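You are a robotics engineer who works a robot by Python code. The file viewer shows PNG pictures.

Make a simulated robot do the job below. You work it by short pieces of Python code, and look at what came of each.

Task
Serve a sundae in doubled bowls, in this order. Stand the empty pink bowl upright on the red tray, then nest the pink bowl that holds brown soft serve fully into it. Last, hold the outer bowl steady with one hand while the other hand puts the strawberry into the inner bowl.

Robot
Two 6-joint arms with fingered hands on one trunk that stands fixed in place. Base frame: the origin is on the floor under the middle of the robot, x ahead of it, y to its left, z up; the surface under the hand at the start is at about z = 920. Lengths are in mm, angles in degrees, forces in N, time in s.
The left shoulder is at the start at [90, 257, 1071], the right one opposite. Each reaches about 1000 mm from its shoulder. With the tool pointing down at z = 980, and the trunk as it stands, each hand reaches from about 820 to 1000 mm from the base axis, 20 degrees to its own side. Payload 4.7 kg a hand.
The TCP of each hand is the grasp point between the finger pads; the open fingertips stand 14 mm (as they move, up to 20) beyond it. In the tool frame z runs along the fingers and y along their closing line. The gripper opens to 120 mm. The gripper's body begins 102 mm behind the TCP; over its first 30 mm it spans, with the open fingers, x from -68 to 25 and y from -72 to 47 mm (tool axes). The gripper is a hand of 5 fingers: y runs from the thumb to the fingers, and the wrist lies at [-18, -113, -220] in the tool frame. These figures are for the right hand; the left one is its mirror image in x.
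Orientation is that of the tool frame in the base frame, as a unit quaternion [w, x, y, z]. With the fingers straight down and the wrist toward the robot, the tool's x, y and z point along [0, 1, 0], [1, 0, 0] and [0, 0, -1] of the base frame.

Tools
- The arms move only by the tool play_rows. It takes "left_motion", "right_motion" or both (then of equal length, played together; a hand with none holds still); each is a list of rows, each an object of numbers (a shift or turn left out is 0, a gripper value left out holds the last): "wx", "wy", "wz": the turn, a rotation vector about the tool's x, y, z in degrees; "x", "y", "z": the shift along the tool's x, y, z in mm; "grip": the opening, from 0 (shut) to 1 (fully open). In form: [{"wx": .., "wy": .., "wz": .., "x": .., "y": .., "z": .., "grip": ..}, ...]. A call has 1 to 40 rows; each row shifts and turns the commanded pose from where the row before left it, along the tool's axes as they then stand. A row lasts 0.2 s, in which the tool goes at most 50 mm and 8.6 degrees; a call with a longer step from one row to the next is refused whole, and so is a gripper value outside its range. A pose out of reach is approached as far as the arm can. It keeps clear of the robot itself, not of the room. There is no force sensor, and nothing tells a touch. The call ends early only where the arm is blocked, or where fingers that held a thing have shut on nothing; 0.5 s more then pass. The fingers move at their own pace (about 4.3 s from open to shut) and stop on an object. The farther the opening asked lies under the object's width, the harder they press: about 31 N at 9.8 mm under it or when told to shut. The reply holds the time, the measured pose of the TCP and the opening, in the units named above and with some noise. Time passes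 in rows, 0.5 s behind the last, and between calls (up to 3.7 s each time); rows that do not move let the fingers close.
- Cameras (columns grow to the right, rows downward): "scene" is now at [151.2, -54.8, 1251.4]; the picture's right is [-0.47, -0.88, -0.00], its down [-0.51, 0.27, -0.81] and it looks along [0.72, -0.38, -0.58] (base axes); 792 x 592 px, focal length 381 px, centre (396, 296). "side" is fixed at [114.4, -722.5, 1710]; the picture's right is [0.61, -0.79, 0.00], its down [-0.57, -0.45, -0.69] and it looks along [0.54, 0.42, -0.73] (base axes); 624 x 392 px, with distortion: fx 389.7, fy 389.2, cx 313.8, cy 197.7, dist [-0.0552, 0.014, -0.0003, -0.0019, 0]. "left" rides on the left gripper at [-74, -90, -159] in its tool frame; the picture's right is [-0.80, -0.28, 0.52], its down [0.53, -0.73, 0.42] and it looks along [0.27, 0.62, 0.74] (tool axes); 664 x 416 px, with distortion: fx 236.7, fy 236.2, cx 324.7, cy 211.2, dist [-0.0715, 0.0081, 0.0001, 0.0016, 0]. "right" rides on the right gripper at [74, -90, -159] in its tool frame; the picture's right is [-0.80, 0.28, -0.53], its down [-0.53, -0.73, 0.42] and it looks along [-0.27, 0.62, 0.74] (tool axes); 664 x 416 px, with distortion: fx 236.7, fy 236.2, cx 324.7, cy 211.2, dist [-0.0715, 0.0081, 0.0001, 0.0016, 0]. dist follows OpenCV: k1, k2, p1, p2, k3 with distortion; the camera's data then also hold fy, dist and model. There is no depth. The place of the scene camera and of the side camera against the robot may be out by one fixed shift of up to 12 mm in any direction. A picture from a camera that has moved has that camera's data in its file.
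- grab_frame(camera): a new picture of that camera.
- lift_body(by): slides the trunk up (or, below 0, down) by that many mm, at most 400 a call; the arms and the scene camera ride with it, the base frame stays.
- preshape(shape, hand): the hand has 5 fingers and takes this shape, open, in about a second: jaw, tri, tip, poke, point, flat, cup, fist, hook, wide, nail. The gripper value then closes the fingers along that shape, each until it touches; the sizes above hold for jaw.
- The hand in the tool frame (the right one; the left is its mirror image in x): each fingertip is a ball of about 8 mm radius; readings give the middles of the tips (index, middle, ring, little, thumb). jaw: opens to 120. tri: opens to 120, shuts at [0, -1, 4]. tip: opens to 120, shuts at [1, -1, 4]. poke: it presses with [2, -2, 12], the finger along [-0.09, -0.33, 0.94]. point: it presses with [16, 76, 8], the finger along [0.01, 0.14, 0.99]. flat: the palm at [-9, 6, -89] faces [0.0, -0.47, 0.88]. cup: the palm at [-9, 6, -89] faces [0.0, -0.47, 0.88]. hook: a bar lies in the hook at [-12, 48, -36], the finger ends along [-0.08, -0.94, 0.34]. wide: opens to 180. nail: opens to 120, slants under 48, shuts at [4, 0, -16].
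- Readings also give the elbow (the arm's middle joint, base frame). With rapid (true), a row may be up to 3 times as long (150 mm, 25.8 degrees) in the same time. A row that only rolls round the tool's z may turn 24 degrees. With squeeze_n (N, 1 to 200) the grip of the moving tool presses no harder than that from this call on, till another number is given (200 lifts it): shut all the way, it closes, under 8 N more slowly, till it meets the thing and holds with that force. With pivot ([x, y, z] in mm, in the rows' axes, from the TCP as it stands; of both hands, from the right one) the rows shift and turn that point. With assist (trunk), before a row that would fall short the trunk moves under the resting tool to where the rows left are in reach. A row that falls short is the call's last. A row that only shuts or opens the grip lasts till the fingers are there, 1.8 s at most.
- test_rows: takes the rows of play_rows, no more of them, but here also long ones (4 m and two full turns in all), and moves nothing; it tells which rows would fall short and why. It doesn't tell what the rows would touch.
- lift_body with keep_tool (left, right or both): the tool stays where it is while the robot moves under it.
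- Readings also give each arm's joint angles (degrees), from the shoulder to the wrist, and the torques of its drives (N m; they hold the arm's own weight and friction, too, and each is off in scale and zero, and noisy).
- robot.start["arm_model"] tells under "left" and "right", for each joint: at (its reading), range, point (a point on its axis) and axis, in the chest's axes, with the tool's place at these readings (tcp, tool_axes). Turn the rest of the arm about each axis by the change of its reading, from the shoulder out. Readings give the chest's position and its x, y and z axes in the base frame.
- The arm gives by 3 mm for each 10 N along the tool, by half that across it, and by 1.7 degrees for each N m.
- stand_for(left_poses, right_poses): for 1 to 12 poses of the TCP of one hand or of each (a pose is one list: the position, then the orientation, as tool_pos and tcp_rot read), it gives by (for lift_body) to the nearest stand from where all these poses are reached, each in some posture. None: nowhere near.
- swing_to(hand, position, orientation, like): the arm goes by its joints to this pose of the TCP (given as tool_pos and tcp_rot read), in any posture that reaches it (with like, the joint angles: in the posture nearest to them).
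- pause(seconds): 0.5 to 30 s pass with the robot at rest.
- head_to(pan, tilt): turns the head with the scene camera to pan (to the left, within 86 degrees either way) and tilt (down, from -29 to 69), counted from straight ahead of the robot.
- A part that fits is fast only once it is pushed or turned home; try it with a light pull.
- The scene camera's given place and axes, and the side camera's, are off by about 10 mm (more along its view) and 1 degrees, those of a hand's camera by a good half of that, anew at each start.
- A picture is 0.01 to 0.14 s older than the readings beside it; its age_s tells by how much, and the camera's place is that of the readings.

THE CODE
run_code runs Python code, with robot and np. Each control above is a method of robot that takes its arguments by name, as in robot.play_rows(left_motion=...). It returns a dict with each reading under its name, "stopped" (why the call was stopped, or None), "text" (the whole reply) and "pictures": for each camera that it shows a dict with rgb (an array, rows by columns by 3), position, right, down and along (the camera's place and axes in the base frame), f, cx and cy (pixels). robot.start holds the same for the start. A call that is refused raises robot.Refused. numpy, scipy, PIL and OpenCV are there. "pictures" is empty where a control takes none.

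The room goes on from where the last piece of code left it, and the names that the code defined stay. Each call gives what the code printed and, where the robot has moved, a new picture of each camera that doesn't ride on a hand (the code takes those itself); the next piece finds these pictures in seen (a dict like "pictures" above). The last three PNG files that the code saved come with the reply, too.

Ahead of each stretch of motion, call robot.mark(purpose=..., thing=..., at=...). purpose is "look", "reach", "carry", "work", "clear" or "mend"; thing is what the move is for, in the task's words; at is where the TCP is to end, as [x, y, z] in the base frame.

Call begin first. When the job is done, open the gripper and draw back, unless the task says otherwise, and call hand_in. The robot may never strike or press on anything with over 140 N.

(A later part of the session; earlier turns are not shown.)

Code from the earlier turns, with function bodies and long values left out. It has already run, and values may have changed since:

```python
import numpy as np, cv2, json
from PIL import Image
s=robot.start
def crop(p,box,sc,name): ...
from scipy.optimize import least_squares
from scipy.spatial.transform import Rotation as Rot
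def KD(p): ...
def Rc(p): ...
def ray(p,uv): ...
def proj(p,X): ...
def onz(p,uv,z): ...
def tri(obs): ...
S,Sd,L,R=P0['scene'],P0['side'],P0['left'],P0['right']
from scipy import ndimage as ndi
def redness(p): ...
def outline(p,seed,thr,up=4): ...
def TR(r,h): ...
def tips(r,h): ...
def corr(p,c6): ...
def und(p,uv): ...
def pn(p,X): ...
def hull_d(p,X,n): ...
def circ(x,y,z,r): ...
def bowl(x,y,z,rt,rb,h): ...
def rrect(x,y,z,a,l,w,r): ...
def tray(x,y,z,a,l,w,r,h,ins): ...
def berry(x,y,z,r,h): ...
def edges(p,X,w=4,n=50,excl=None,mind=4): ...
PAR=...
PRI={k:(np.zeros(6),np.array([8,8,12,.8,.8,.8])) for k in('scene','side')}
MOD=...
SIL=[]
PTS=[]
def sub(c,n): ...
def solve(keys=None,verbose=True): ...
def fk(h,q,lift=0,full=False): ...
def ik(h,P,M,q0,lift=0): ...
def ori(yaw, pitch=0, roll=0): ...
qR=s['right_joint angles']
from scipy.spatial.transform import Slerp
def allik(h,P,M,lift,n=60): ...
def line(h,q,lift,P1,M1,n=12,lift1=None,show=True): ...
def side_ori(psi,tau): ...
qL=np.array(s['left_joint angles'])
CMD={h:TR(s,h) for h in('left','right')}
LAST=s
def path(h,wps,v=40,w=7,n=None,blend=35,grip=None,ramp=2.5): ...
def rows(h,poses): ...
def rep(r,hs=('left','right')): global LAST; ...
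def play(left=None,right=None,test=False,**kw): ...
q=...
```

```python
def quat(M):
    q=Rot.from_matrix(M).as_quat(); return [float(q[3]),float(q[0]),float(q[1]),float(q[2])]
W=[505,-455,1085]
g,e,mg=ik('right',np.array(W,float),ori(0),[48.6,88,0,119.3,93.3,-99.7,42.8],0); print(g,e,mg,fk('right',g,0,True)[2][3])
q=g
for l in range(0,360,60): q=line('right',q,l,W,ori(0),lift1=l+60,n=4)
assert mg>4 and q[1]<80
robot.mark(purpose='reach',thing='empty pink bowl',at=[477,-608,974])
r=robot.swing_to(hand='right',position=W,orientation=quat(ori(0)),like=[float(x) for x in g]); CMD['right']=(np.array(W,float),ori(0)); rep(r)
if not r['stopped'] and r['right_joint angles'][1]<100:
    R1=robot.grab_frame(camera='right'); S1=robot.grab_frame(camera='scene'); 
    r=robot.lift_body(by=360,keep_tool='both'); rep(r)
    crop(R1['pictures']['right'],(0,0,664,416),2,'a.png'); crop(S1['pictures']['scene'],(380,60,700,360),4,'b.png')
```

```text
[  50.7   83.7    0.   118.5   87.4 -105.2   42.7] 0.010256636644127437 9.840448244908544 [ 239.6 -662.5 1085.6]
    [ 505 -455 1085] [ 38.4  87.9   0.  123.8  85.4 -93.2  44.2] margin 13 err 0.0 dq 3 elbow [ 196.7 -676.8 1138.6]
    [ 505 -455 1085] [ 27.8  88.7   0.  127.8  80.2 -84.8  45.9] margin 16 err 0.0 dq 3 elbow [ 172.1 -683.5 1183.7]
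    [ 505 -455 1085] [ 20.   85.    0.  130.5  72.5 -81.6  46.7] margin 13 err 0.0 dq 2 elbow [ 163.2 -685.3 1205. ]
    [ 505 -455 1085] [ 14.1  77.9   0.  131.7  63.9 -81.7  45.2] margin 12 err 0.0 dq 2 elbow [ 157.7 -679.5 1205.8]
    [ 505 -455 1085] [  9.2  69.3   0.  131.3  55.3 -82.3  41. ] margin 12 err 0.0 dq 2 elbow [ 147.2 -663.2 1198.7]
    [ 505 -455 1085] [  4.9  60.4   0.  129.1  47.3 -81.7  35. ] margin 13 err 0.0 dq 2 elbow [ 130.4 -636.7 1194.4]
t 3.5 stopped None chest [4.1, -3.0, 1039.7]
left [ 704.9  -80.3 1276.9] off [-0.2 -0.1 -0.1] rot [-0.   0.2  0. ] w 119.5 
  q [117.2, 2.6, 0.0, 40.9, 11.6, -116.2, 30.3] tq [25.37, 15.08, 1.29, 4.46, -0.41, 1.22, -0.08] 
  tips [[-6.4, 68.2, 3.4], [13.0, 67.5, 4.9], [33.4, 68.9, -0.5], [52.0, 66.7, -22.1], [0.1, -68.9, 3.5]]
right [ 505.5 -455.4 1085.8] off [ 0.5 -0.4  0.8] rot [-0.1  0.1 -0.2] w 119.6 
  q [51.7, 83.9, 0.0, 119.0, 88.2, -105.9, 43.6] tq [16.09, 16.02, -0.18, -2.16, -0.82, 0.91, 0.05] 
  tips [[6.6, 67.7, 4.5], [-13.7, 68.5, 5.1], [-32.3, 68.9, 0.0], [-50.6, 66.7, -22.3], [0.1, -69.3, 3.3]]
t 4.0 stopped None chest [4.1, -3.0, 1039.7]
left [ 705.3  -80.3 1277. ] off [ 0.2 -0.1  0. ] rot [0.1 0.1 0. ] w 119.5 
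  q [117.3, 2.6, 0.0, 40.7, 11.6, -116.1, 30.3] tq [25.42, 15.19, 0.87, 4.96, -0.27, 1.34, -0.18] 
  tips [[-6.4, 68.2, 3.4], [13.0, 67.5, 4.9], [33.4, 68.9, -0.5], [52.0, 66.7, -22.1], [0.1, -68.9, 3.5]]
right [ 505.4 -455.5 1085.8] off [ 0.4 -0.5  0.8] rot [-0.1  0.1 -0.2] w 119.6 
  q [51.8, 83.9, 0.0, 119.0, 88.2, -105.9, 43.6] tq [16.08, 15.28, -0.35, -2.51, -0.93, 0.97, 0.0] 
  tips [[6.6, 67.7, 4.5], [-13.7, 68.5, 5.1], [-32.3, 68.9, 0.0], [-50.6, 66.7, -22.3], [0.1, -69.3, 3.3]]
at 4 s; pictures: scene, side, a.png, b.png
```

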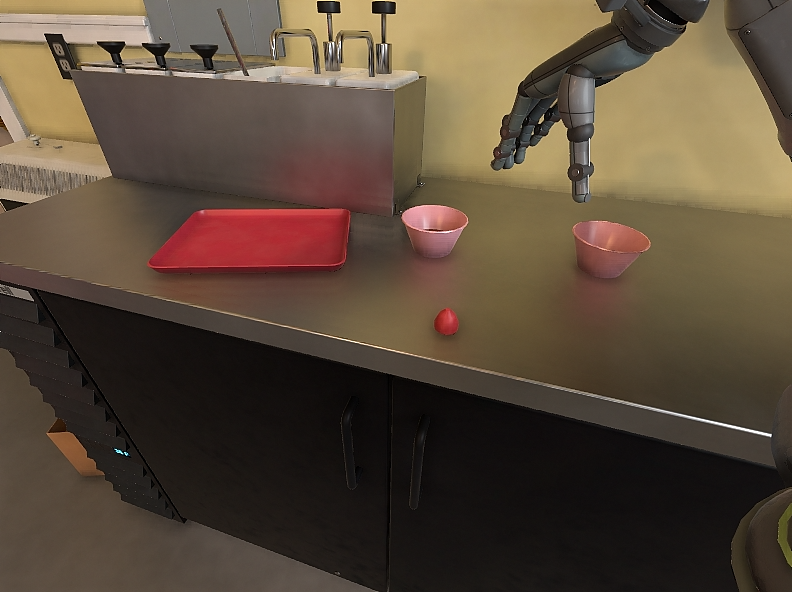

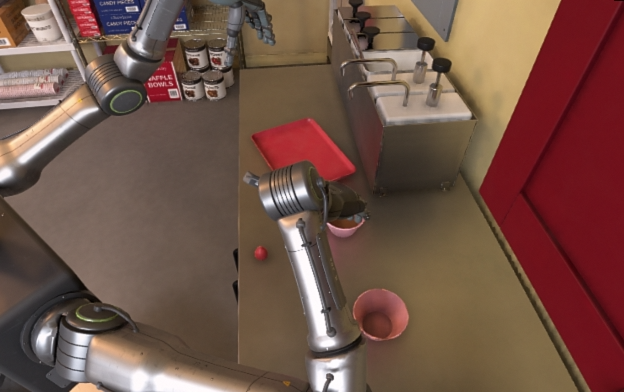

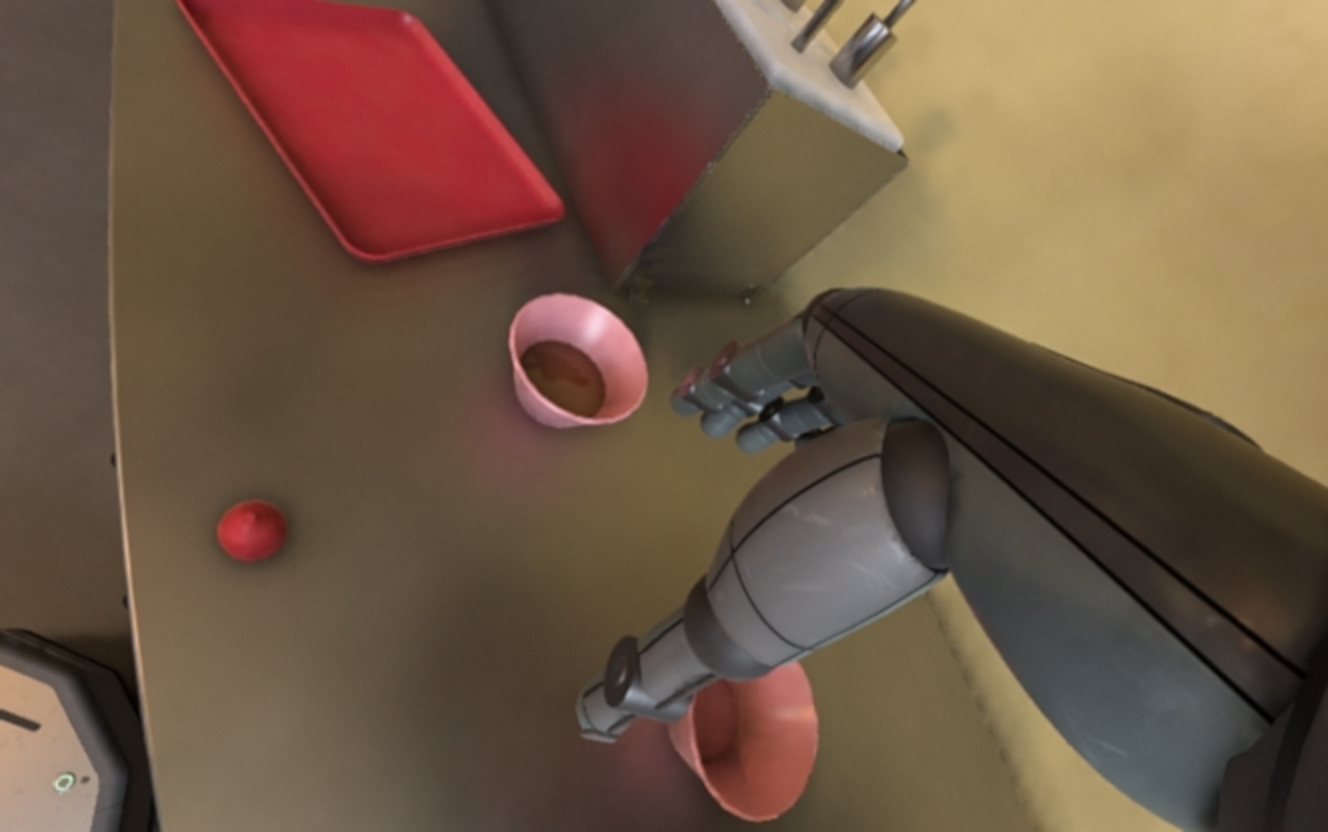

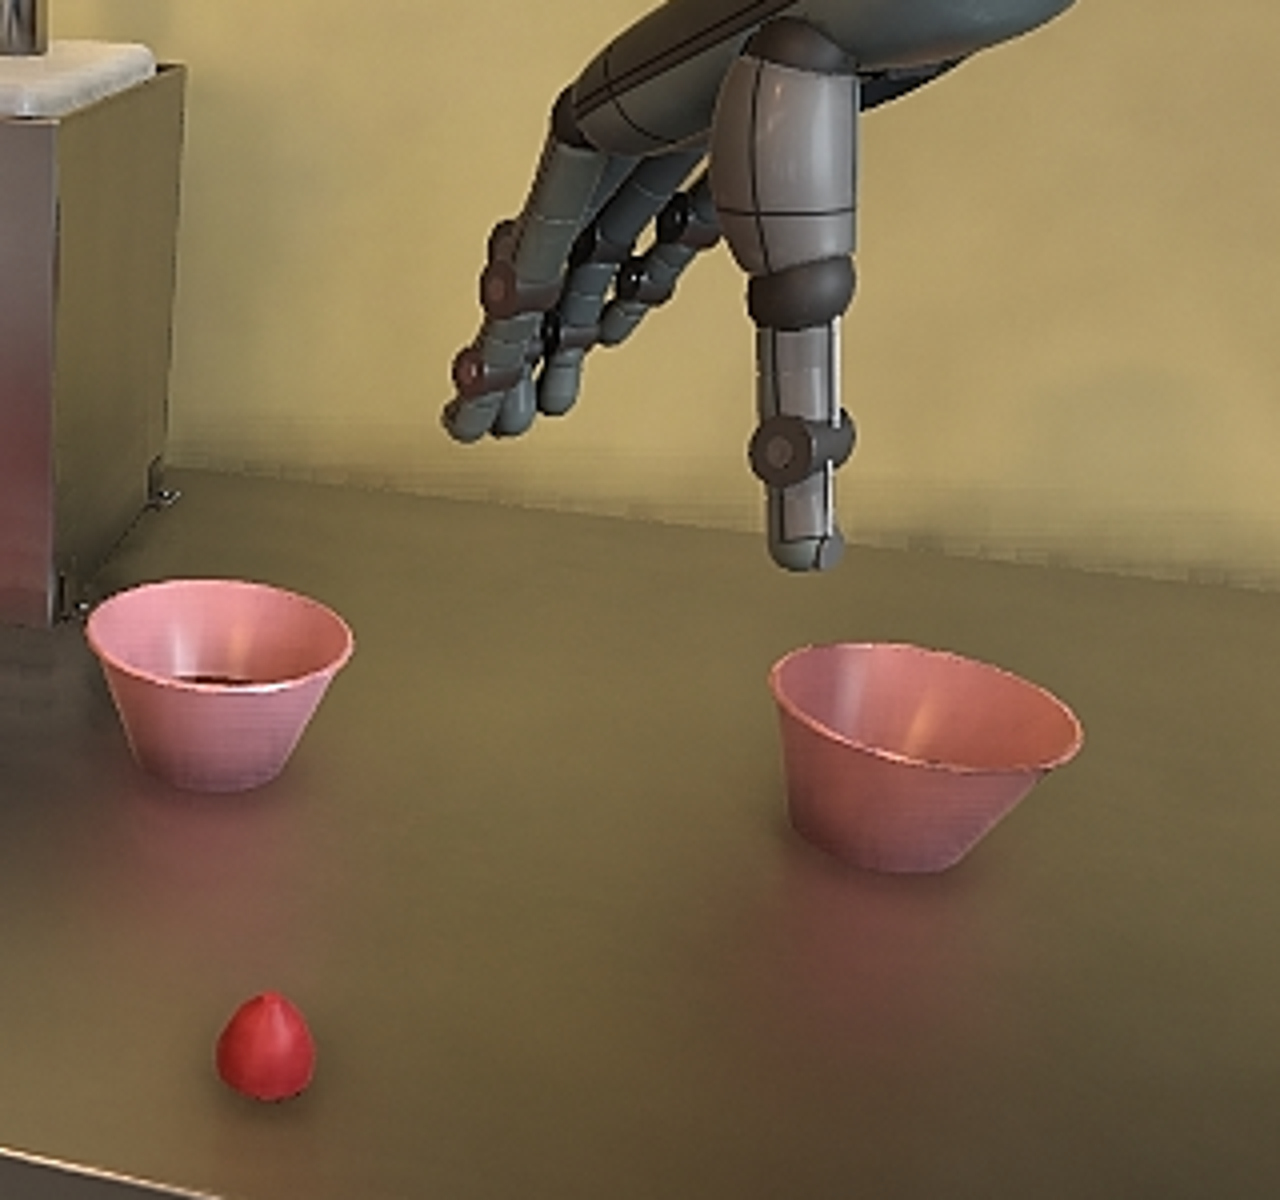

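```python
print(r['text'])
q=np.array(r['left_joint angles'])
for l in range(0,360,30): q=line('left',q,l,fk('left',q,l)[0],ori(0),lift1=l+30,n=2)
```

```text
clock: 4.0
left_tool_pos: [705.3, -80.3, 1277.0]
left_tcp_rot: [-0.002, 0.707, 0.707, 0.0]
left_width: 119.5
left_shape: jaw
left_fingertips: [[-6.4, 68.2, 3.4], [13.0, 67.5, 4.9], [33.4, 68.9, -0.5], [52.0, 66.7, -22.1], [0.1, -68.9, 3.5]]
left_joint angles: [117.3, 2.6, 0.0, 40.7, 11.6, -116.1, 30.3]
left_joint torques: [25.42, 15.19, 0.87, 4.96, -0.27, 1.34, -0.18]
left_elbow: [442.3, 90.2, 1246.1]
left hand out of reach, approached as far as the arm can: row 1
right_tool_pos: [505.4, -455.5, 1085.8]
right_tcp_rot: [0.0, 0.708, 0.706, -0.001]
right_width: 119.6
right_shape: jaw
right_fingertips: [[6.6, 67.7, 4.5], [-13.7, 68.5, 5.1], [-32.3, 68.9, 0.0], [-50.6, 66.7, -22.3], [0.1, -69.3, 3.3]]
right_joint angles: [51.8, 83.9, 0.0, 119.0, 88.2, -105.9, 43.6]
right_joint torques: [16.08, 15.28, -0.35, -2.51, -0.93, 0.97, 0.0]
right_elbow: [240.4, -660.2, 1087.4]
trunk travel left (down, up): [-517.0, 423.0]
chest position: [4.1, -3.0, 1039.7]
chest axes: [[1.0, 0.0, -0.0041], [0.0, 1.0, 0.0027], [0.0041, -0.0027, 1.0]]
head pan, tilt: [-28.0, 35.2]
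    [ 700.4  -76.5 1282.4] [ 112.     1.1    0.    49.    10.  -119.3   31. ] margin -4 err 0.0 dq 4 elbow [ 458.8   91.1 1241. ]
    [ 700.4  -76.5 1282.4] [ 107.2   -0.4    0.    55.8    8.1 -121.5   31.3] margin -7 err 0.0 dq 4 elbow [ 470.1   90.4 1235.4]
    [ 700.4  -76.5 1282.4] [ 102.9   -2.1    0.    61.4    5.8 -123.    31.1] margin -8 err 0.0 dq 3 elbow [ 477.3   88.8 1231.5]
    [ 700.4  -76.5 1282.4] [  98.7   -3.8    0.    66.2    3.4 -123.9   30.6] margin -9 err 0.0 dq 2 elbow [ 481.    86.4 1228.7]
    [ 700.4  -76.5 1282.4] [  94.7   -5.5    0.    70.3    0.7 -124.3   29.7] margin -9 err 0.0 dq 2 elbow [ 481.8   83.4 1226.9]
    [ 700.4  -76.5 1282.4] [  90.7   -7.4    0.    73.9   -2.2 -124.3   28.6] margin -9 err 0.0 dq 2 elbow [ 479.9   79.9 1225.8]
    [ 700.4  -76.5 1282.4] [  86.8   -9.3    0.    76.9   -5.2 -123.7   27.2] margin -9 err 0.0 dq 2 elbow [ 475.5   76.  1225.6]
    [ 700.4  -76.5 1282.4] [  82.9  -11.2    0.    79.6   -8.2 -122.8   25.7] margin -8 err 0.0 dq 2 elbow [ 468.7   71.8 1226.4]
    [ 700.4  -76.5 1282.4] [  79.1  -13.1    0.    81.8  -11.3 -121.4   24.1] margin -7 err 0.0 dq 2 elbow [ 459.8   67.5 1228.4]
    [ 700.4  -76.5 1282.4] [  75.2  -15.     0.    83.6  -14.2 -119.6   22.5] margin -6 err 0.0 dq 2 elbow [ 449.    63.2 1231.7]
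    [ 700.4  -76.5 1282.4] [  71.4  -16.8    0.    85.1  -17.  -117.3   21. ] margin -4 err 0.0 dq 2 elbow [ 436.6   58.9 1236.4]
    [ 700.4  -76.5 1282.4] [  67.5  -18.6    0.    86.2  -19.6 -114.8   19.5] margin -1 err 0.0 dq 2 elbow [ 422.8   54.8 1242.9]
at 4 s; pictures: none, as the robot has not moved
```

```python
qL=np.array(r['left_joint angles'])
WL=np.array([765,75,1085.]); ML=side_ori(-85,35)
sol=allik('left',WL,ML,0,25); print(sol)
gL=min([q for q,m in sol],key=lambda q:abs(q-qL).sum())
for t in np.linspace(0,1,7):
    p,M,pts,_=fk('left',qL*(1-t)+gL*t,0,True); print(p,M[:,2],pts[3],pts[5])
q=gL
for l in range(0,360,90): q=line('left',q,l,WL,ML,lift1=l+90,n=3)
q=line('left',q,360,[785,-128,965],ML)
```

```text
[(array([  64.6,   21.7,    0. ,   94.4, -130.4,   90.2, -114.8]), 25), (array([ 64.6,  21.7,   0. ,  94.4,  49.6, -90.2,  65.2]), 25)]
[ 700.4  -76.5 1282.4] [ 0.  0. -1.] [ 441.9   90.3 1249. ] [ 586.4  -58.7 1502.6]
[ 743.1  -58.2 1252.6] [ 0.  -0.2 -1. ] [ 477.5  129.5 1200.6] [ 624.4   -0.4 1463.2]
[ 774.6  -34.7 1221.3] [ 0.  -0.4 -0.9] [ 502.7  170.6 1146.8] [ 651.3   57.9 1416.3]
[ 793.3   -7.5 1188.7] [ 0.1 -0.5 -0.9] [ 516.7  213.1 1089.5] [ 665.9  114.2 1364. ]
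[ 798.3   21.4 1154.8] [ 0.1 -0.6 -0.8] [ 518.9  256.1 1030.6] [ 667.8  166.7 1308.5]
[ 788.9   49.6 1120.1] [ 0.1 -0.7 -0.7] [509.3 299.  972.4] [ 657.3  214.1 1252.1]
[ 765.   75. 1085.] [ 0.1 -0.8 -0.6] [488.1 341.  916.9] [ 635.3  255.2 1196.8]
    [ 765.   75. 1085.] [ 55.1  18.3   0.   97.5  46.3 -85.8  60.5] margin 26 err 0.0 dq 3 elbow [456.4 336.4 934.5]
    [ 765.   75. 1085.] [ 46.4  14.6   0.   97.5  43.5 -80.   53.9] margin 31 err 0.0 dq 3 elbow [416.8 326.8 963.3]
    [ 765.   75. 1085.] [ 38.9  11.2   0.   94.3  42.1 -72.8  45.8] margin 34 err 0.0 dq 3 elbow [ 375.3  314.8 1006.4]
    [ 765.   75. 1085.] [ 33.1   8.4   0.   87.9  42.7 -64.4  36.3] margin 31 err 0.0 dq 3 elbow [ 339.3  303.  1064.6]
    [ 785 -128  965] [ 38.6 -11.4   0.   57.4  30.8 -39.8  25.4] margin 12 err 0.0 dq 4 elbow [ 343.   151.1 1085.1]
at 4 s; pictures: none, as the robot has not moved
```

```python
robot.mark(purpose='reach',thing='outer bowl (wait beside the red tray)',at=WL.tolist())
r=robot.swing_to(hand='left',position=WL.tolist(),orientation=quat(ML),like=[float(x) for x in gL]); CMD['left']=(WL,ML); rep(r,['left'])
if not r['stopped']:
    L1=robot.grab_frame(camera='left'); S1b=robot.grab_frame(camera='scene')
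    robot.mark(purpose='reach',thing='empty pink bowl',at=[477,-608,974])
    r=robot.lift_body(by=360,keep_tool='both'); rep(r); print([l for l in r['text'].split('\n') if 'reach' in l or 'short' in l])
    crop(L1['pictures']['left'],(0,0,664,416),2,'a.png')
```

```text
Traceback (most recent call last):
  File "code14", line 3, in <module>
    r=robot.swing_to(hand='left',position=WL.tolist(),orientation=quat(ML),like=[float(x) for x in gL]); CMD['left']=(WL,ML); rep(r,['left'])
Refused: it found no way there; nothing moved
at 4 s; pictures: scene, side
```

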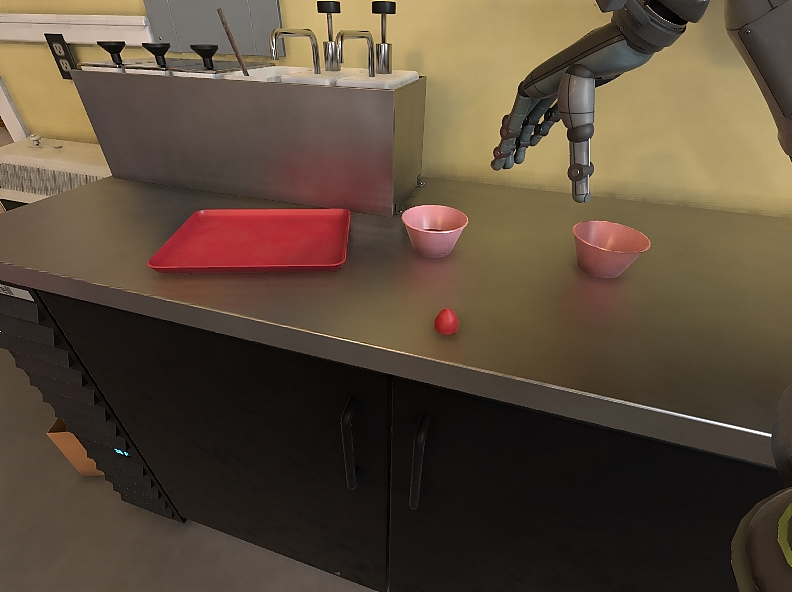

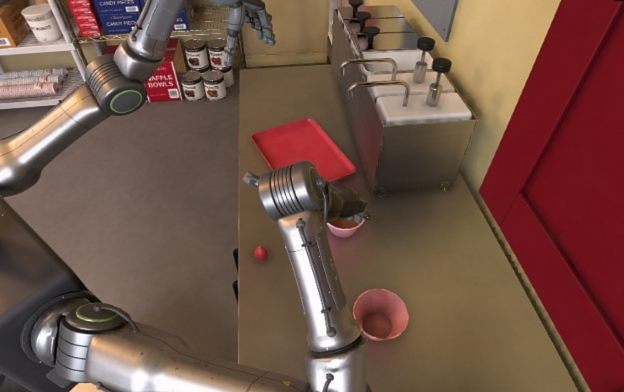

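```python
CMD['left']=TR(LAST,'left'); off=CMD['left'][0]-fk('left',qL)[0]
wp=[(fk('left',qL*(1-t)+gL*t)[0]+off*(1-t),fk('left',qL*(1-t)+gL*t)[1]) for t in np.linspace(0,1,7)[1:-1]]+[(WL,ML)]
pl=path('left',wp); print(len(pl)); play(left=pl,test=True)
```

```text
11
every row is in reach
left fingertips at the last pose, as now bent (base frame): [[833.0, 74.0, 1089.0], [832.0, 85.0, 1072.0], [832.0, 101.0, 1059.0], [827.0, 129.0, 1057.0], [696.0, 67.0, 1084.0]]
at 4 s; pictures: scene, side
```

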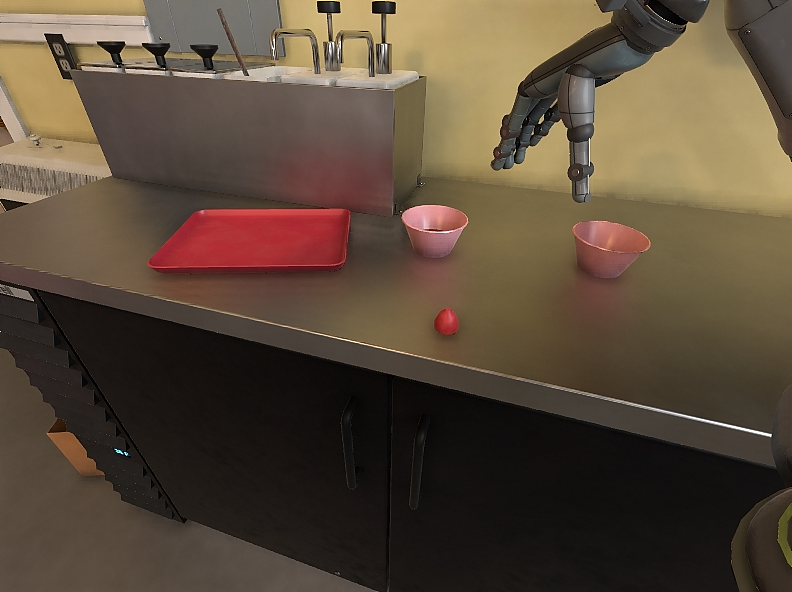

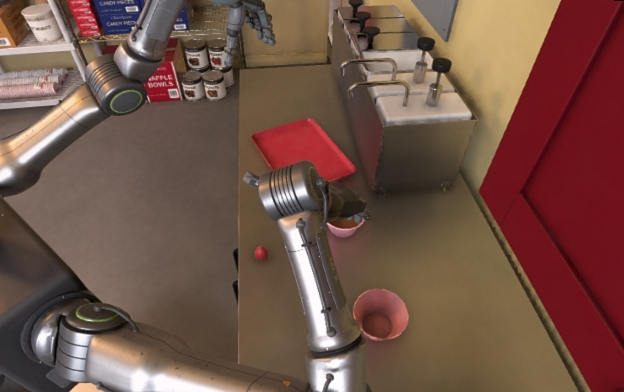

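```python
def notes(r): 
    o=[l for l in r['text'].split('\n') if 'reach' in l or 'short' in l or 'block' in l]; print(o); return o
robot.mark(purpose='reach',thing='outer bowl (wait beside the red tray)',at=WL.tolist())
r=play(left=pl)
if not r['stopped'] and not notes(r):
    L1=robot.grab_frame(camera='left'); S1b=robot.grab_frame(camera='scene'); rL1=r
    robot.mark(purpose='reach',thing='empty pink bowl',at=[477,-608,974])
    r=robot.lift_body(by=360,keep_tool='both'); rep(r); notes(r)
    crop(L1['pictures']['left'],(0,0,664,416),2,'a.png'); crop(S1b['pictures']['scene'],(0,0,400,300),3,'b.png')
```

```text
t 7.4 stopped None chest [5.2, -2.9, 1039.2]
left [ 765.6   73.8 1086.3] off [ 0.6 -1.2  1.3] rot [ 0.1 -0.2  0. ] w 119.5 
  q [64.6, 22.1, 0.0, 95.5, 49.9, -90.6, 65.8] tq [27.12, 10.57, 0.76, 3.95, 0.34, 1.82, -0.1] 
  tips [[-6.4, 68.2, 3.4], [13.0, 67.5, 4.9], [33.4, 68.9, -0.5], [52.0, 66.7, -22.1], [0.1, -68.9, 3.5]]
[]
t 13.7 stopped None chest [4.6, -2.0, 1400.4]
left [ 763.6   73.7 1083.9] off [-1.4 -1.3 -1.1] rot [ 0.1 -0.2  0. ] w 119.5 
  q [32.5, 8.5, 0.0, 89.3, 42.6, -64.8, 36.6] tq [23.07, 5.14, 0.61, 8.82, 0.95, 1.56, -0.28] 
  tips [[-6.4, 68.2, 3.4], [13.0, 67.5, 4.9], [33.4, 68.9, -0.5], [52.0, 66.7, -22.1], [0.1, -68.9, 3.5]]
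right [ 504.3 -454.8 1084.6] off [-0.7  0.2 -0.4] rot [ 0.1  0.1 -0.2] w 119.6 
  q [4.6, 61.1, 0.0, 130.2, 47.5, -81.8, 36.1] tq [11.84, 18.39, -0.26, 4.32, -0.9, 1.03, 0.05] 
  tips [[6.6, 67.7, 4.5], [-13.7, 68.5, 5.1], [-32.3, 68.9, 0.0], [-50.6, 66.7, -22.3], [0.1, -69.3, 3.3]]
[]
at 14 s; pictures: scene, side, a.png, b.png
```

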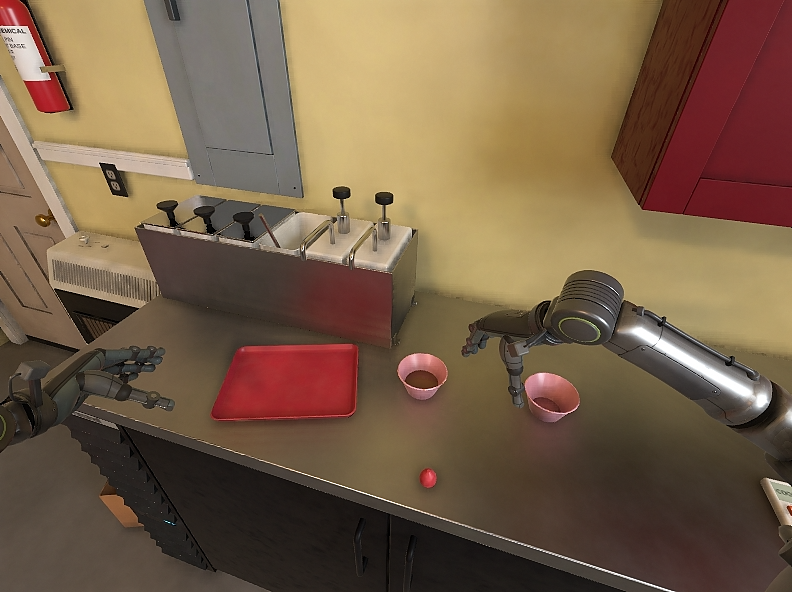

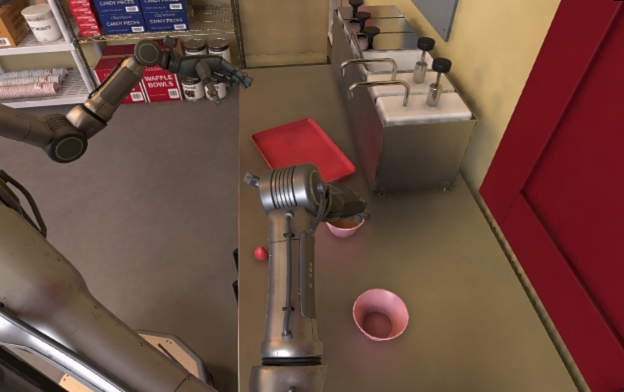

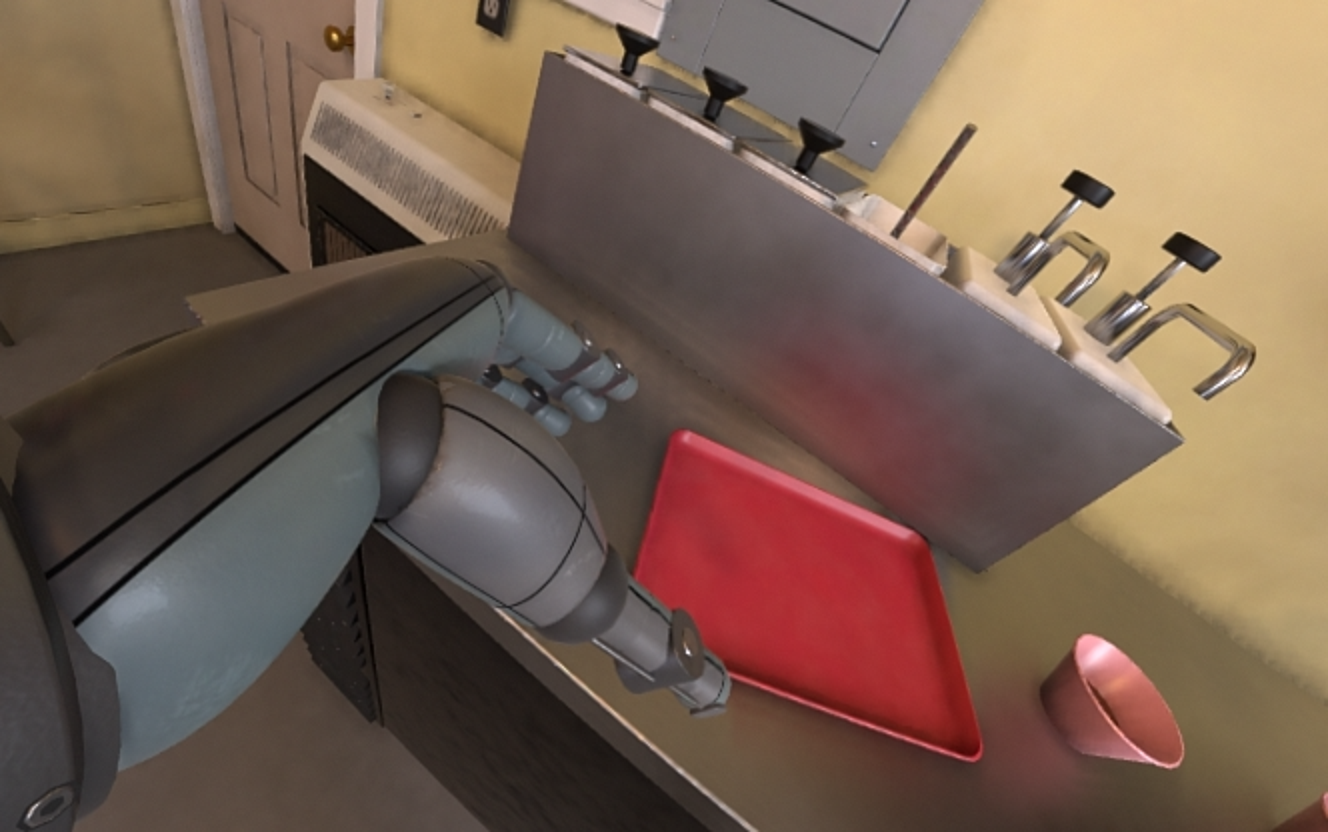

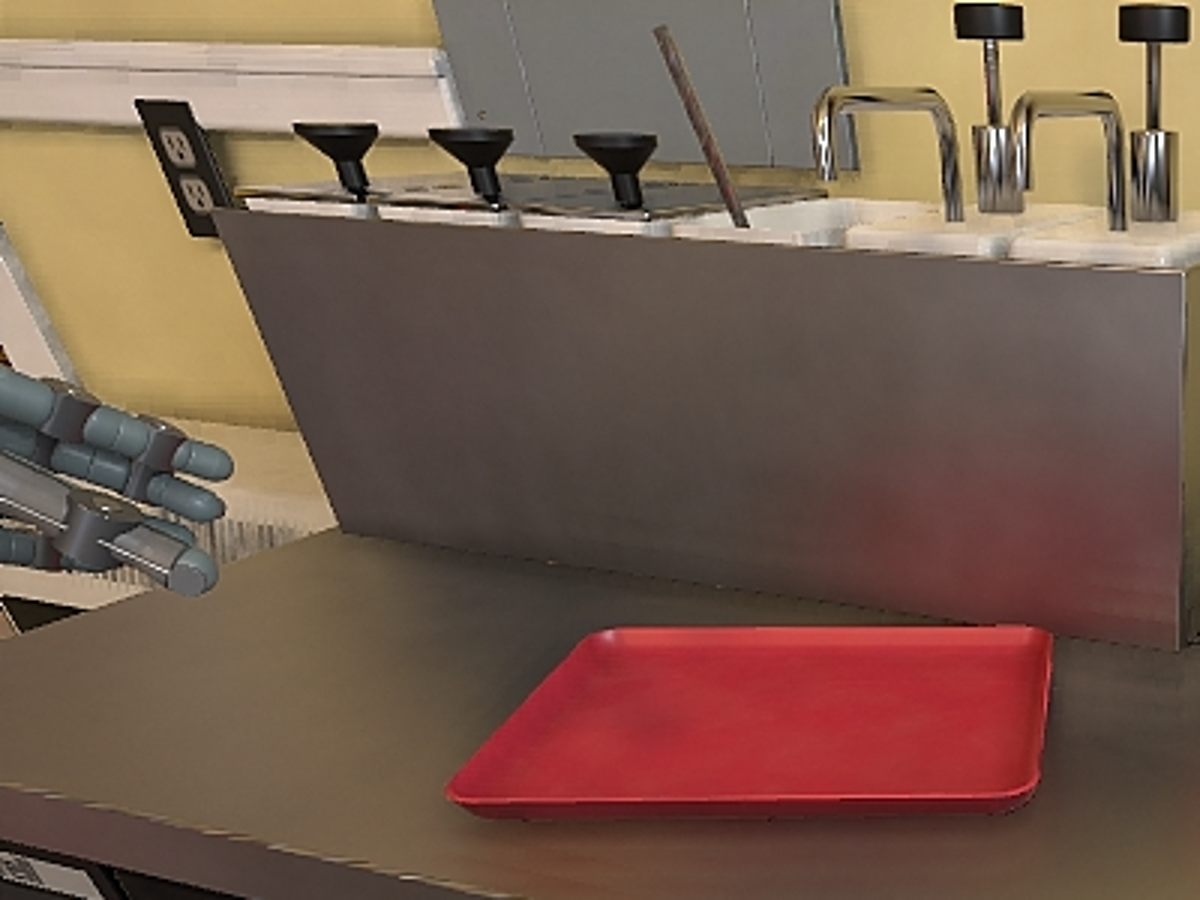

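```python
S2=seen['scene']; r2=LAST
HM={}
for h,poly in dict(right=[(660,390),(700,355),(800,305),(830,275),(900,285),(1328,470),(1328,832),(1210,832),(930,590),(800,675),(720,695),(690,730),(610,755),(565,735),(600,640),(680,590),(730,480),(700,450)],
                   left=[(648,380),(620,335),(520,280),(490,250),(420,248),(0,410),(0,832),(130,832),(380,540),(520,635),(605,670),(620,700),(700,730),(742,700),(700,600),(640,570),(590,470),(620,420)]).items():
    m=np.zeros((416,664),np.uint8); cv2.fillPoly(m,[(np.array(poly)/2).astype(np.int32)],1); HM[h]=cv2.dilate(m,np.ones((7,7),np.uint8))
def addsil(cam,p,ob,w=4,n=50,excl=None):
    ex=excl or ((lambda q:HM[cam][int(q[1]),int(q[0])]) if cam in HM else None)
    c=edges(corr(p,PAR[cam]),MOD[ob](PAR),w=w,n=n,excl=ex)
    if len(c)>4: SIL.append([cam,p,ob,c,und(p,c)])
def tray(x,y,z,a,l,w,r,h,ins): return np.vstack([rrect(x,y,z+h,a,l,w,r),rrect(x,y,z,a,l-2*ins,w-2*ins,max(r-ins,2))])
for e in SIL:
    if e[2]=='T': e[3]=edges(corr(e[1],PAR[e[0]]),MOD['T'](PAR),w=4); e[4]=und(e[1],e[3])
for ob in 'EFTB':
    addsil('right',R1['pictures']['right'],ob,n=24 if ob=='B' else 50); addsil('scene',S2,ob,n=20 if ob=='B' else 50)
for ob in 'FT': addsil('left',L1['pictures']['left'],ob)
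p=S1['pictures']['scene']; t1=tips(rL1,'right')
for X,uv in[(t1[0],(380+468/4,60+418/4)),(t1[1],(380+512/4,60+413/4)),(t1[2],(380+558/4,60+396/4)),(t1[4],(380+802/4,60+538/4))]: PTS.append(('scene',p,X,und(p,uv)[0],1))
p=S1b['pictures']['scene']; t1=tips(rL1,'left')
for X,uv in[(t1[0],(215/3,464/3)),(t1[1],(206/3,505/3)),(t1[4],(194/3,571/3))]: PTS.append(('scene',p,X,und(p,uv)[0],1))
solve()
print(onz(corr(S2,PAR['scene']),(770,490),925), proj(corr(S2,PAR['scene']),[[47,-686,920],[47,-686,1200]]))
def overlay(p,cam,Xs,box,sc):
    im=np.array(Image.fromarray(p['rgb']).crop(box).resize(((box[2]-box[0])*sc,(box[3]-box[1])*sc),Image.BICUBIC))
    for X in Xs:
        for u in proj(corr(p,PAR[cam]),X):
            if abs(u).max()<5000: cv2.circle(im,(int((u[0]-box[0])*sc),int((u[1]-box[1])*sc)),1,(0,255,0),-1)
    return Image.fromarray(im)
allm=lambda:[MOD[k](PAR) for k in MOD]
overlay(L1['pictures']['left'],'left',allm(),(300,200,620,400),4).save('a.png')
overlay(S,'scene',allm(),(380,180,680,360),4).save('b.png')
```

```text
scene [ 5.2  2.7 18.6 -0.2 -0.5  0.9] +- [1.7 1.1 0.7 0.1 0.1 0.1]
side [ 2.9 11.1  5.4  0.3 -0.1  0.1] +- [2.6 2.2 2.1 0.1 0.2 0.2]
left [0.9 5.7 1.8 0.3 0.  0.6] +- [1.2 1.  1.3 0.2 0.2 0.1]
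right [-5.5 -1.4  4.4  0.2  0.1  0.5] +- [1.  0.7 0.9 0.1 0.1 0.1]
z [919.] +- [1.2]
E [ 479.  -614.7] +- [0.9 0.9]
F [ 654.1 -403.6] +- [0.9 0.6]
Es [55.7 30.6 59.7] +- [0.2 0.8 1.2]
T [ 802.9 -146.5   65.3  300.6  222.3   23.1   18.7   12.7] +- [1.1 0.6 0.2 0.9 1.  2.1 1.3 1. ]
B [ 460.1 -301.9   15.6   35. ] +- [0.8 0.8 0.3 2.1]
[('scene', 'E', 33, 0.55), ('scene', 'F', 34, 0.47), ('scene', 'T', 34, 0.84), ('scene', 'B', 20, 0.33), ('side', 'E', 50, 0.37), ('side', 'F', 44, 0.7), ('side', 'T', 50, 0.26), ('side', 'B', 20, 0.22), ('left', 'F', 32, 0.25), ('left', 'T', 50, 0.38), ('right', 'F', 40, 0.27), ('right', 'T', 50, 0.31), ('right', 'B', 20, 0.3), ('right', 'E', 24, 0.34), ('scene', 'E', 49, 0.65), ('right', 'F', 49, 0.48), ('scene', 'F', 50, 0.5), ('right', 'T', 39, 0.49), ('scene', 'T', 50, 0.21), ('right', 'B', 24, 0.39), ('scene', 'B', 20, 0.35), ('left', 'F', 41, 0.55), ('left', 'T', 40, 0.43)]
[('scene', [0.4, -0.2]), ('scene', [-1.7, -1.1]), ('scene', [-1.6, -1.3]), ('side', [0.1, 0.8]), ('side', [-0.1, -0.2]), ('side', [-0.1, -0.5]), ('side', [0.0, 1.0]), ('side', [0.1, -0.0]), ('right', [0.5, -0.9]), ('right', [0.5, -0.1]), ('right', [-0.9, -0.2]), ('right', [-0.4, -0.3]), ('left', [-1.2, -0.2]), ('left', [1.6, 1.0]), ('left', [0.2, 1.2]), ('left', [-1.8, 0.7]), ('scene', [0.9, 0.8]), ('scene', [0.6, 0.5]), ('scene', [-0.5, -0.5]), ('scene', [0.2, 1.2]), ('scene', [-0.9, -0.8]), ('scene', [-1.0, -0.7]), ('scene', [0.0, -0.9])]
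[ 158.5 -843.9  925. ] [[803.7 609.4]
 [977.5 516.2]]
at 14 s; pictures: a.png, b.png
```

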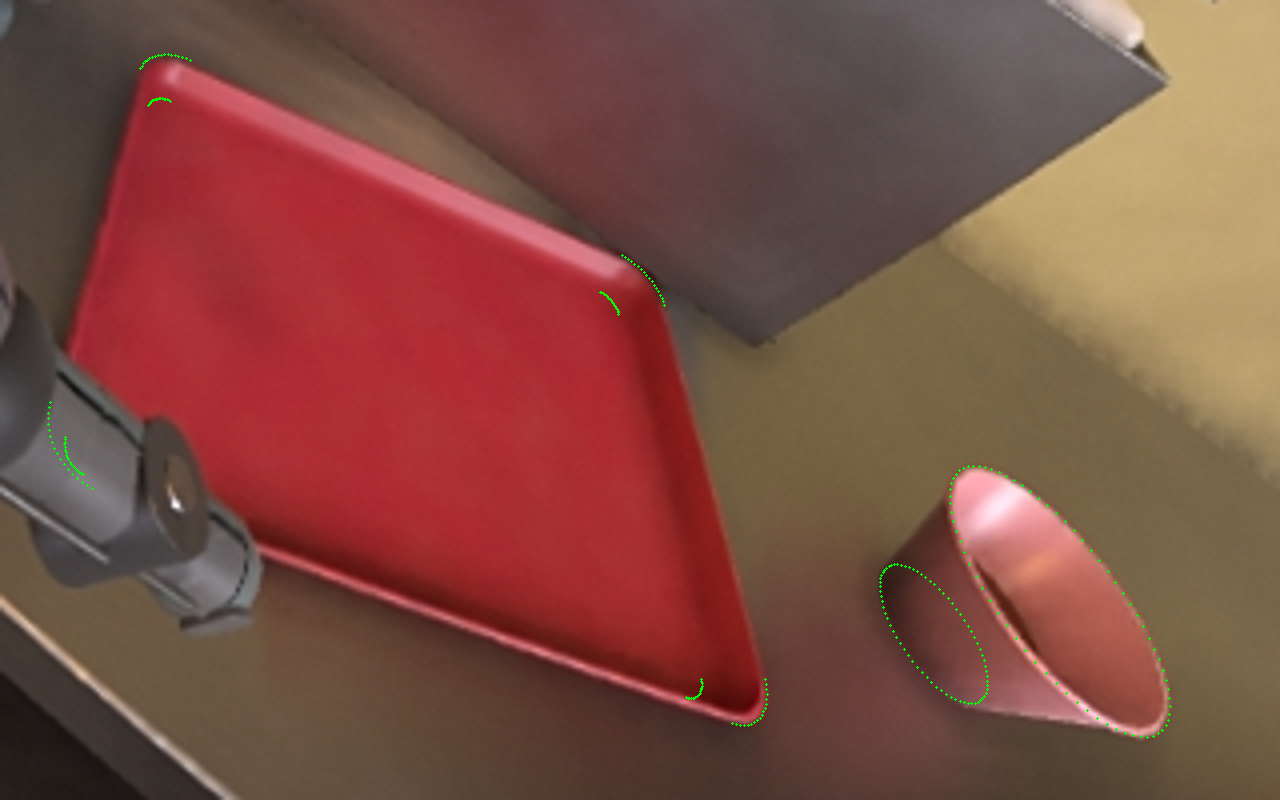

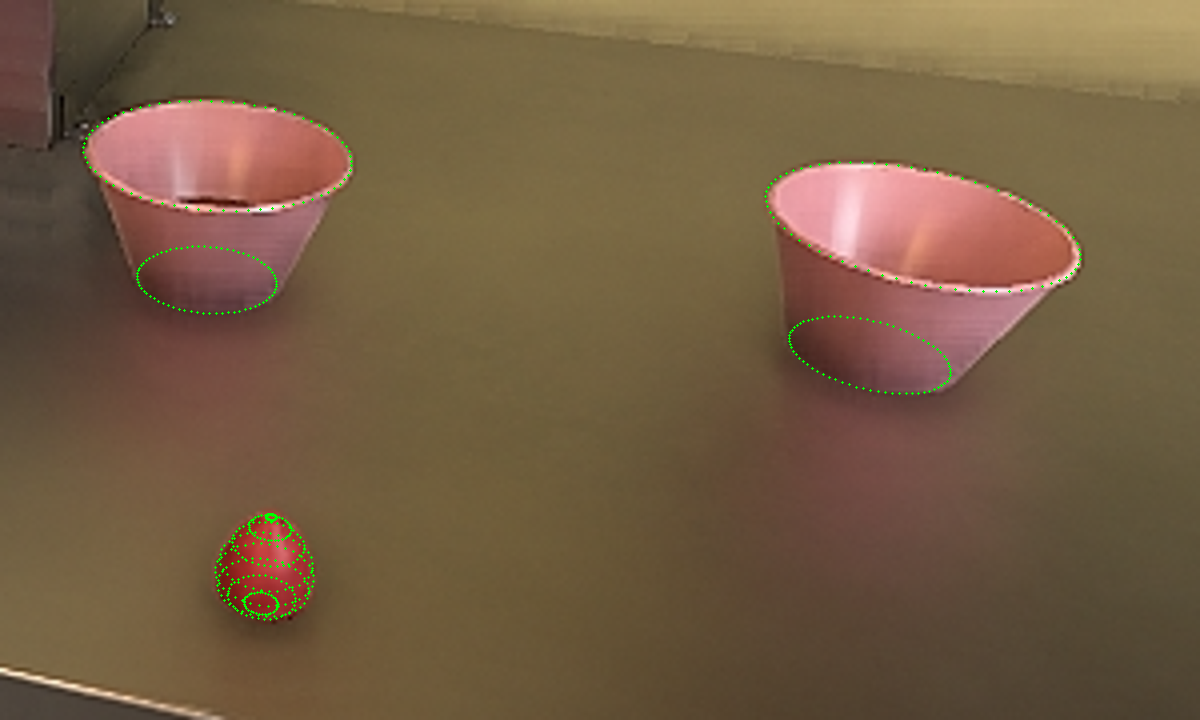

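```python
robot.mark(purpose='reach',thing='empty pink bowl',at=[479.5,-609.7,973.5])
r=robot.preshape(shape='wide',hand='right'); rep(r,['right'])
CMD['right']=(TR(r,'right')[0],ori(0)); CMD['left']=(TR(r,'left')[0],ML)
pl=path('right',[([482,-596,1045],ori(0)),([479.5,-609.7,1005],ori(0))],grip=135/180,v=35)
r=play(right=pl); notes(r)
R2=robot.grab_frame(camera='right')['pictures']['right']
overlay(R2,'right',allm()+[tips(r,'right')],(0,0,664,416),2).save('a.png')
```

```text
t 14.6 stopped None chest [4.6, -2.0, 1400.4]
right [ 504.4 -454.6 1085. ] off [-0.6  0.4  0. ] rot [-0.1  0.1 -0.2] w 171.3 
  q [4.6, 61.2, 0.0, 130.2, 47.5, -81.8, 36.1] tq [11.32, 19.2, -0.18, 4.22, -0.91, 1.17, -0.01] 
  tips [[6.2, 97.7, -17.0], [-12.9, 97.5, -17.2], [-33.2, 97.9, -20.7], [-53.8, 88.4, -41.0], [-0.3, -99.4, -16.7]]
t 16.9 stopped None chest [4.1, -2.5, 1400.4]
right [ 478.  -609.6 1006.7] off [-1.5  0.1  1.7] rot [ 0.1  0.1 -0.1] w 133.6 
  q [-13.4, 73.6, 0.0, 109.1, 59.0, -47.4, 19.7] tq [7.17, 22.41, -0.12, 3.04, -0.41, 1.39, -0.03] 
  tips [[7.3, 74.8, 0.2], [-13.3, 75.7, 0.4], [-32.9, 77.1, -4.8], [-51.2, 73.9, -27.2], [0.0, -76.0, -2.6]]
[]
at 17 s; pictures: scene, side, a.png
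```

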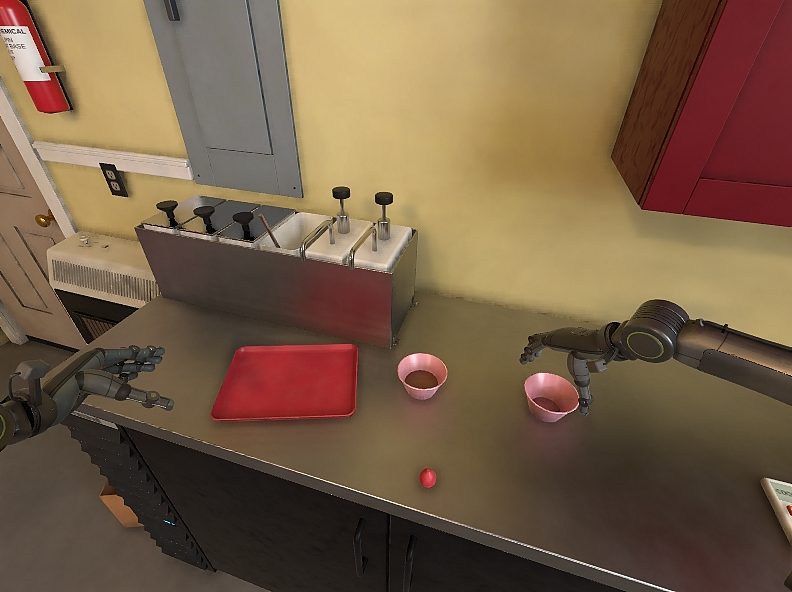

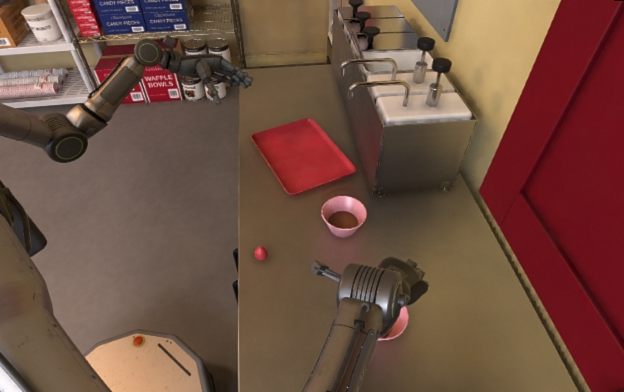

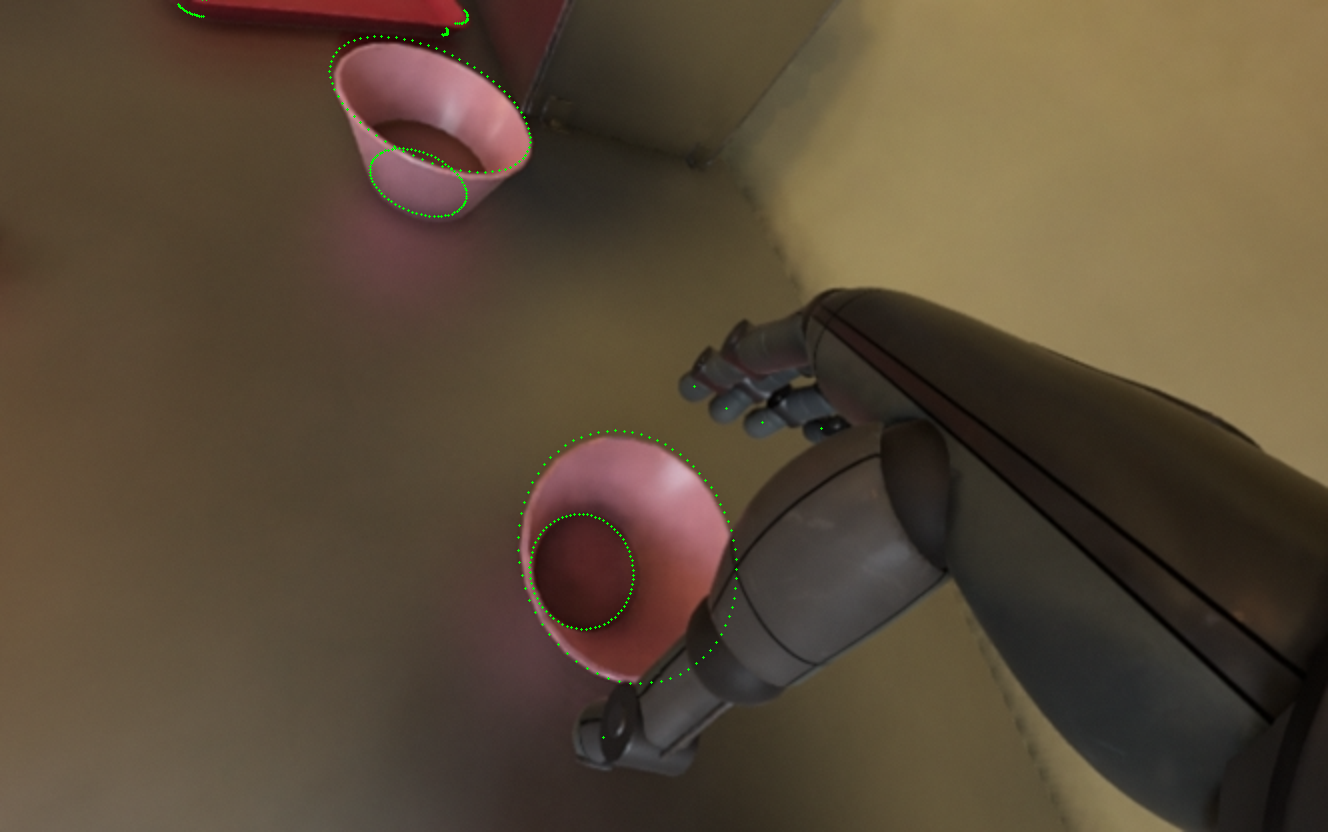

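```python
for ob in 'EF': addsil('right',R2,ob,w=6,n=80)
t1=tips(r,'right')
for X,uv in[(t1[0],(693/2,387/2)),(t1[1],(725/2,408/2)),(t1[2],(761/2,423/2))]: PTS.append(('right',R2,X,und(R2,uv)[0],1))
PAR['bias']=np.array([0.3])
_hd=hull_d
def solve(keys=None,verbose=True):
    keys=keys or list(PAR); sz=np.cumsum([0]+[len(PAR[k]) for k in keys])
    def un(x):
        Q=dict(PAR); Q.update({k:x[sz[i]:sz[i+1]] for i,k in enumerate(keys)}); return Q
    def res(x):
        Q=un(x); r=[]; Ms={k:MOD[k](Q) for k in MOD}
        for cam,p,ob,c,n in SIL:
            e=hull_d(corr(p,Q[cam]),Ms[ob],n)-Q['bias'][0]; r.append(np.sign(e)*np.sqrt(np.log1p(e**2))/1.5)
        for cam,p,X,n,sg in PTS: r.append((pn(corr(p,Q[cam]),X)[0]-n)/sg)
        for k,(m,sg) in PRI.items(): r.append((Q[k]-m)/sg)
        return np.concatenate(r)
    o=least_squares(res,np.concatenate([PAR[k] for k in keys]),x_scale='jac',max_nfev=40)
    PAR.update(un(o.x)); sd=np.sqrt(abs(np.diag(np.linalg.pinv(o.jac.T@o.jac))))
    if verbose:
        for i,k in enumerate(keys): print(k,PAR[k],'+-',sd[sz[i]:sz[i+1]])
        print([(cam,ob,len(n),round(float(np.sqrt(np.mean((hull_d(corr(p,PAR[cam]),MOD[ob](PAR),n)-PAR['bias'][0])**2))),2)) for cam,p,ob,c,n in SIL[-8:]])
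solve()
overlay(R2,'right',allm()+[tips(r,'right')],(120,0,450,416),3).save('a.png')
```

```text
scene [ 2.8  3.7 17.8 -0.3 -0.7  0.8] +- [1.5 1.1 0.6 0.1 0.1 0.1]
side [ 3.9 10.9  2.1  0.3 -0.1 -0. ] +- [2.5 2.2 1.9 0.1 0.2 0.1]
left [1.2 5.7 1.6 0.2 0.1 0.6] +- [1.2 1.  1.3 0.2 0.2 0.1]
right [-5.2 -2.1  2.8  0.3  0.1  0.4] +- [0.7 0.5 0.8 0.1 0.1 0.1]
z [919.3] +- [1.2]
E [ 478.1 -616.1] +- [0.7 0.6]
F [ 654.8 -404.2] +- [0.8 0.5]
Es [55.4 31.3 58.4] +- [0.3 0.7 1.2]
T [ 803.5 -146.5   65.2  299.9  221.7   22.6   18.3   12.7] +- [1.  0.6 0.2 1.2 1.3 2.2 1.3 1.1]
B [ 459.7 -300.9   15.4   34.1] +- [0.7 0.6 0.4 2.2]
bias [0.2] +- [0.2]
[('right', 'T', 39, 0.67), ('scene', 'T', 50, 0.22), ('right', 'B', 24, 0.39), ('scene', 'B', 20, 0.3), ('left', 'F', 41, 0.54), ('left', 'T', 40, 0.47), ('right', 'E', 46, 0.34), ('right', 'F', 65, 1.7)]
at 17 s; pictures: a.png
```

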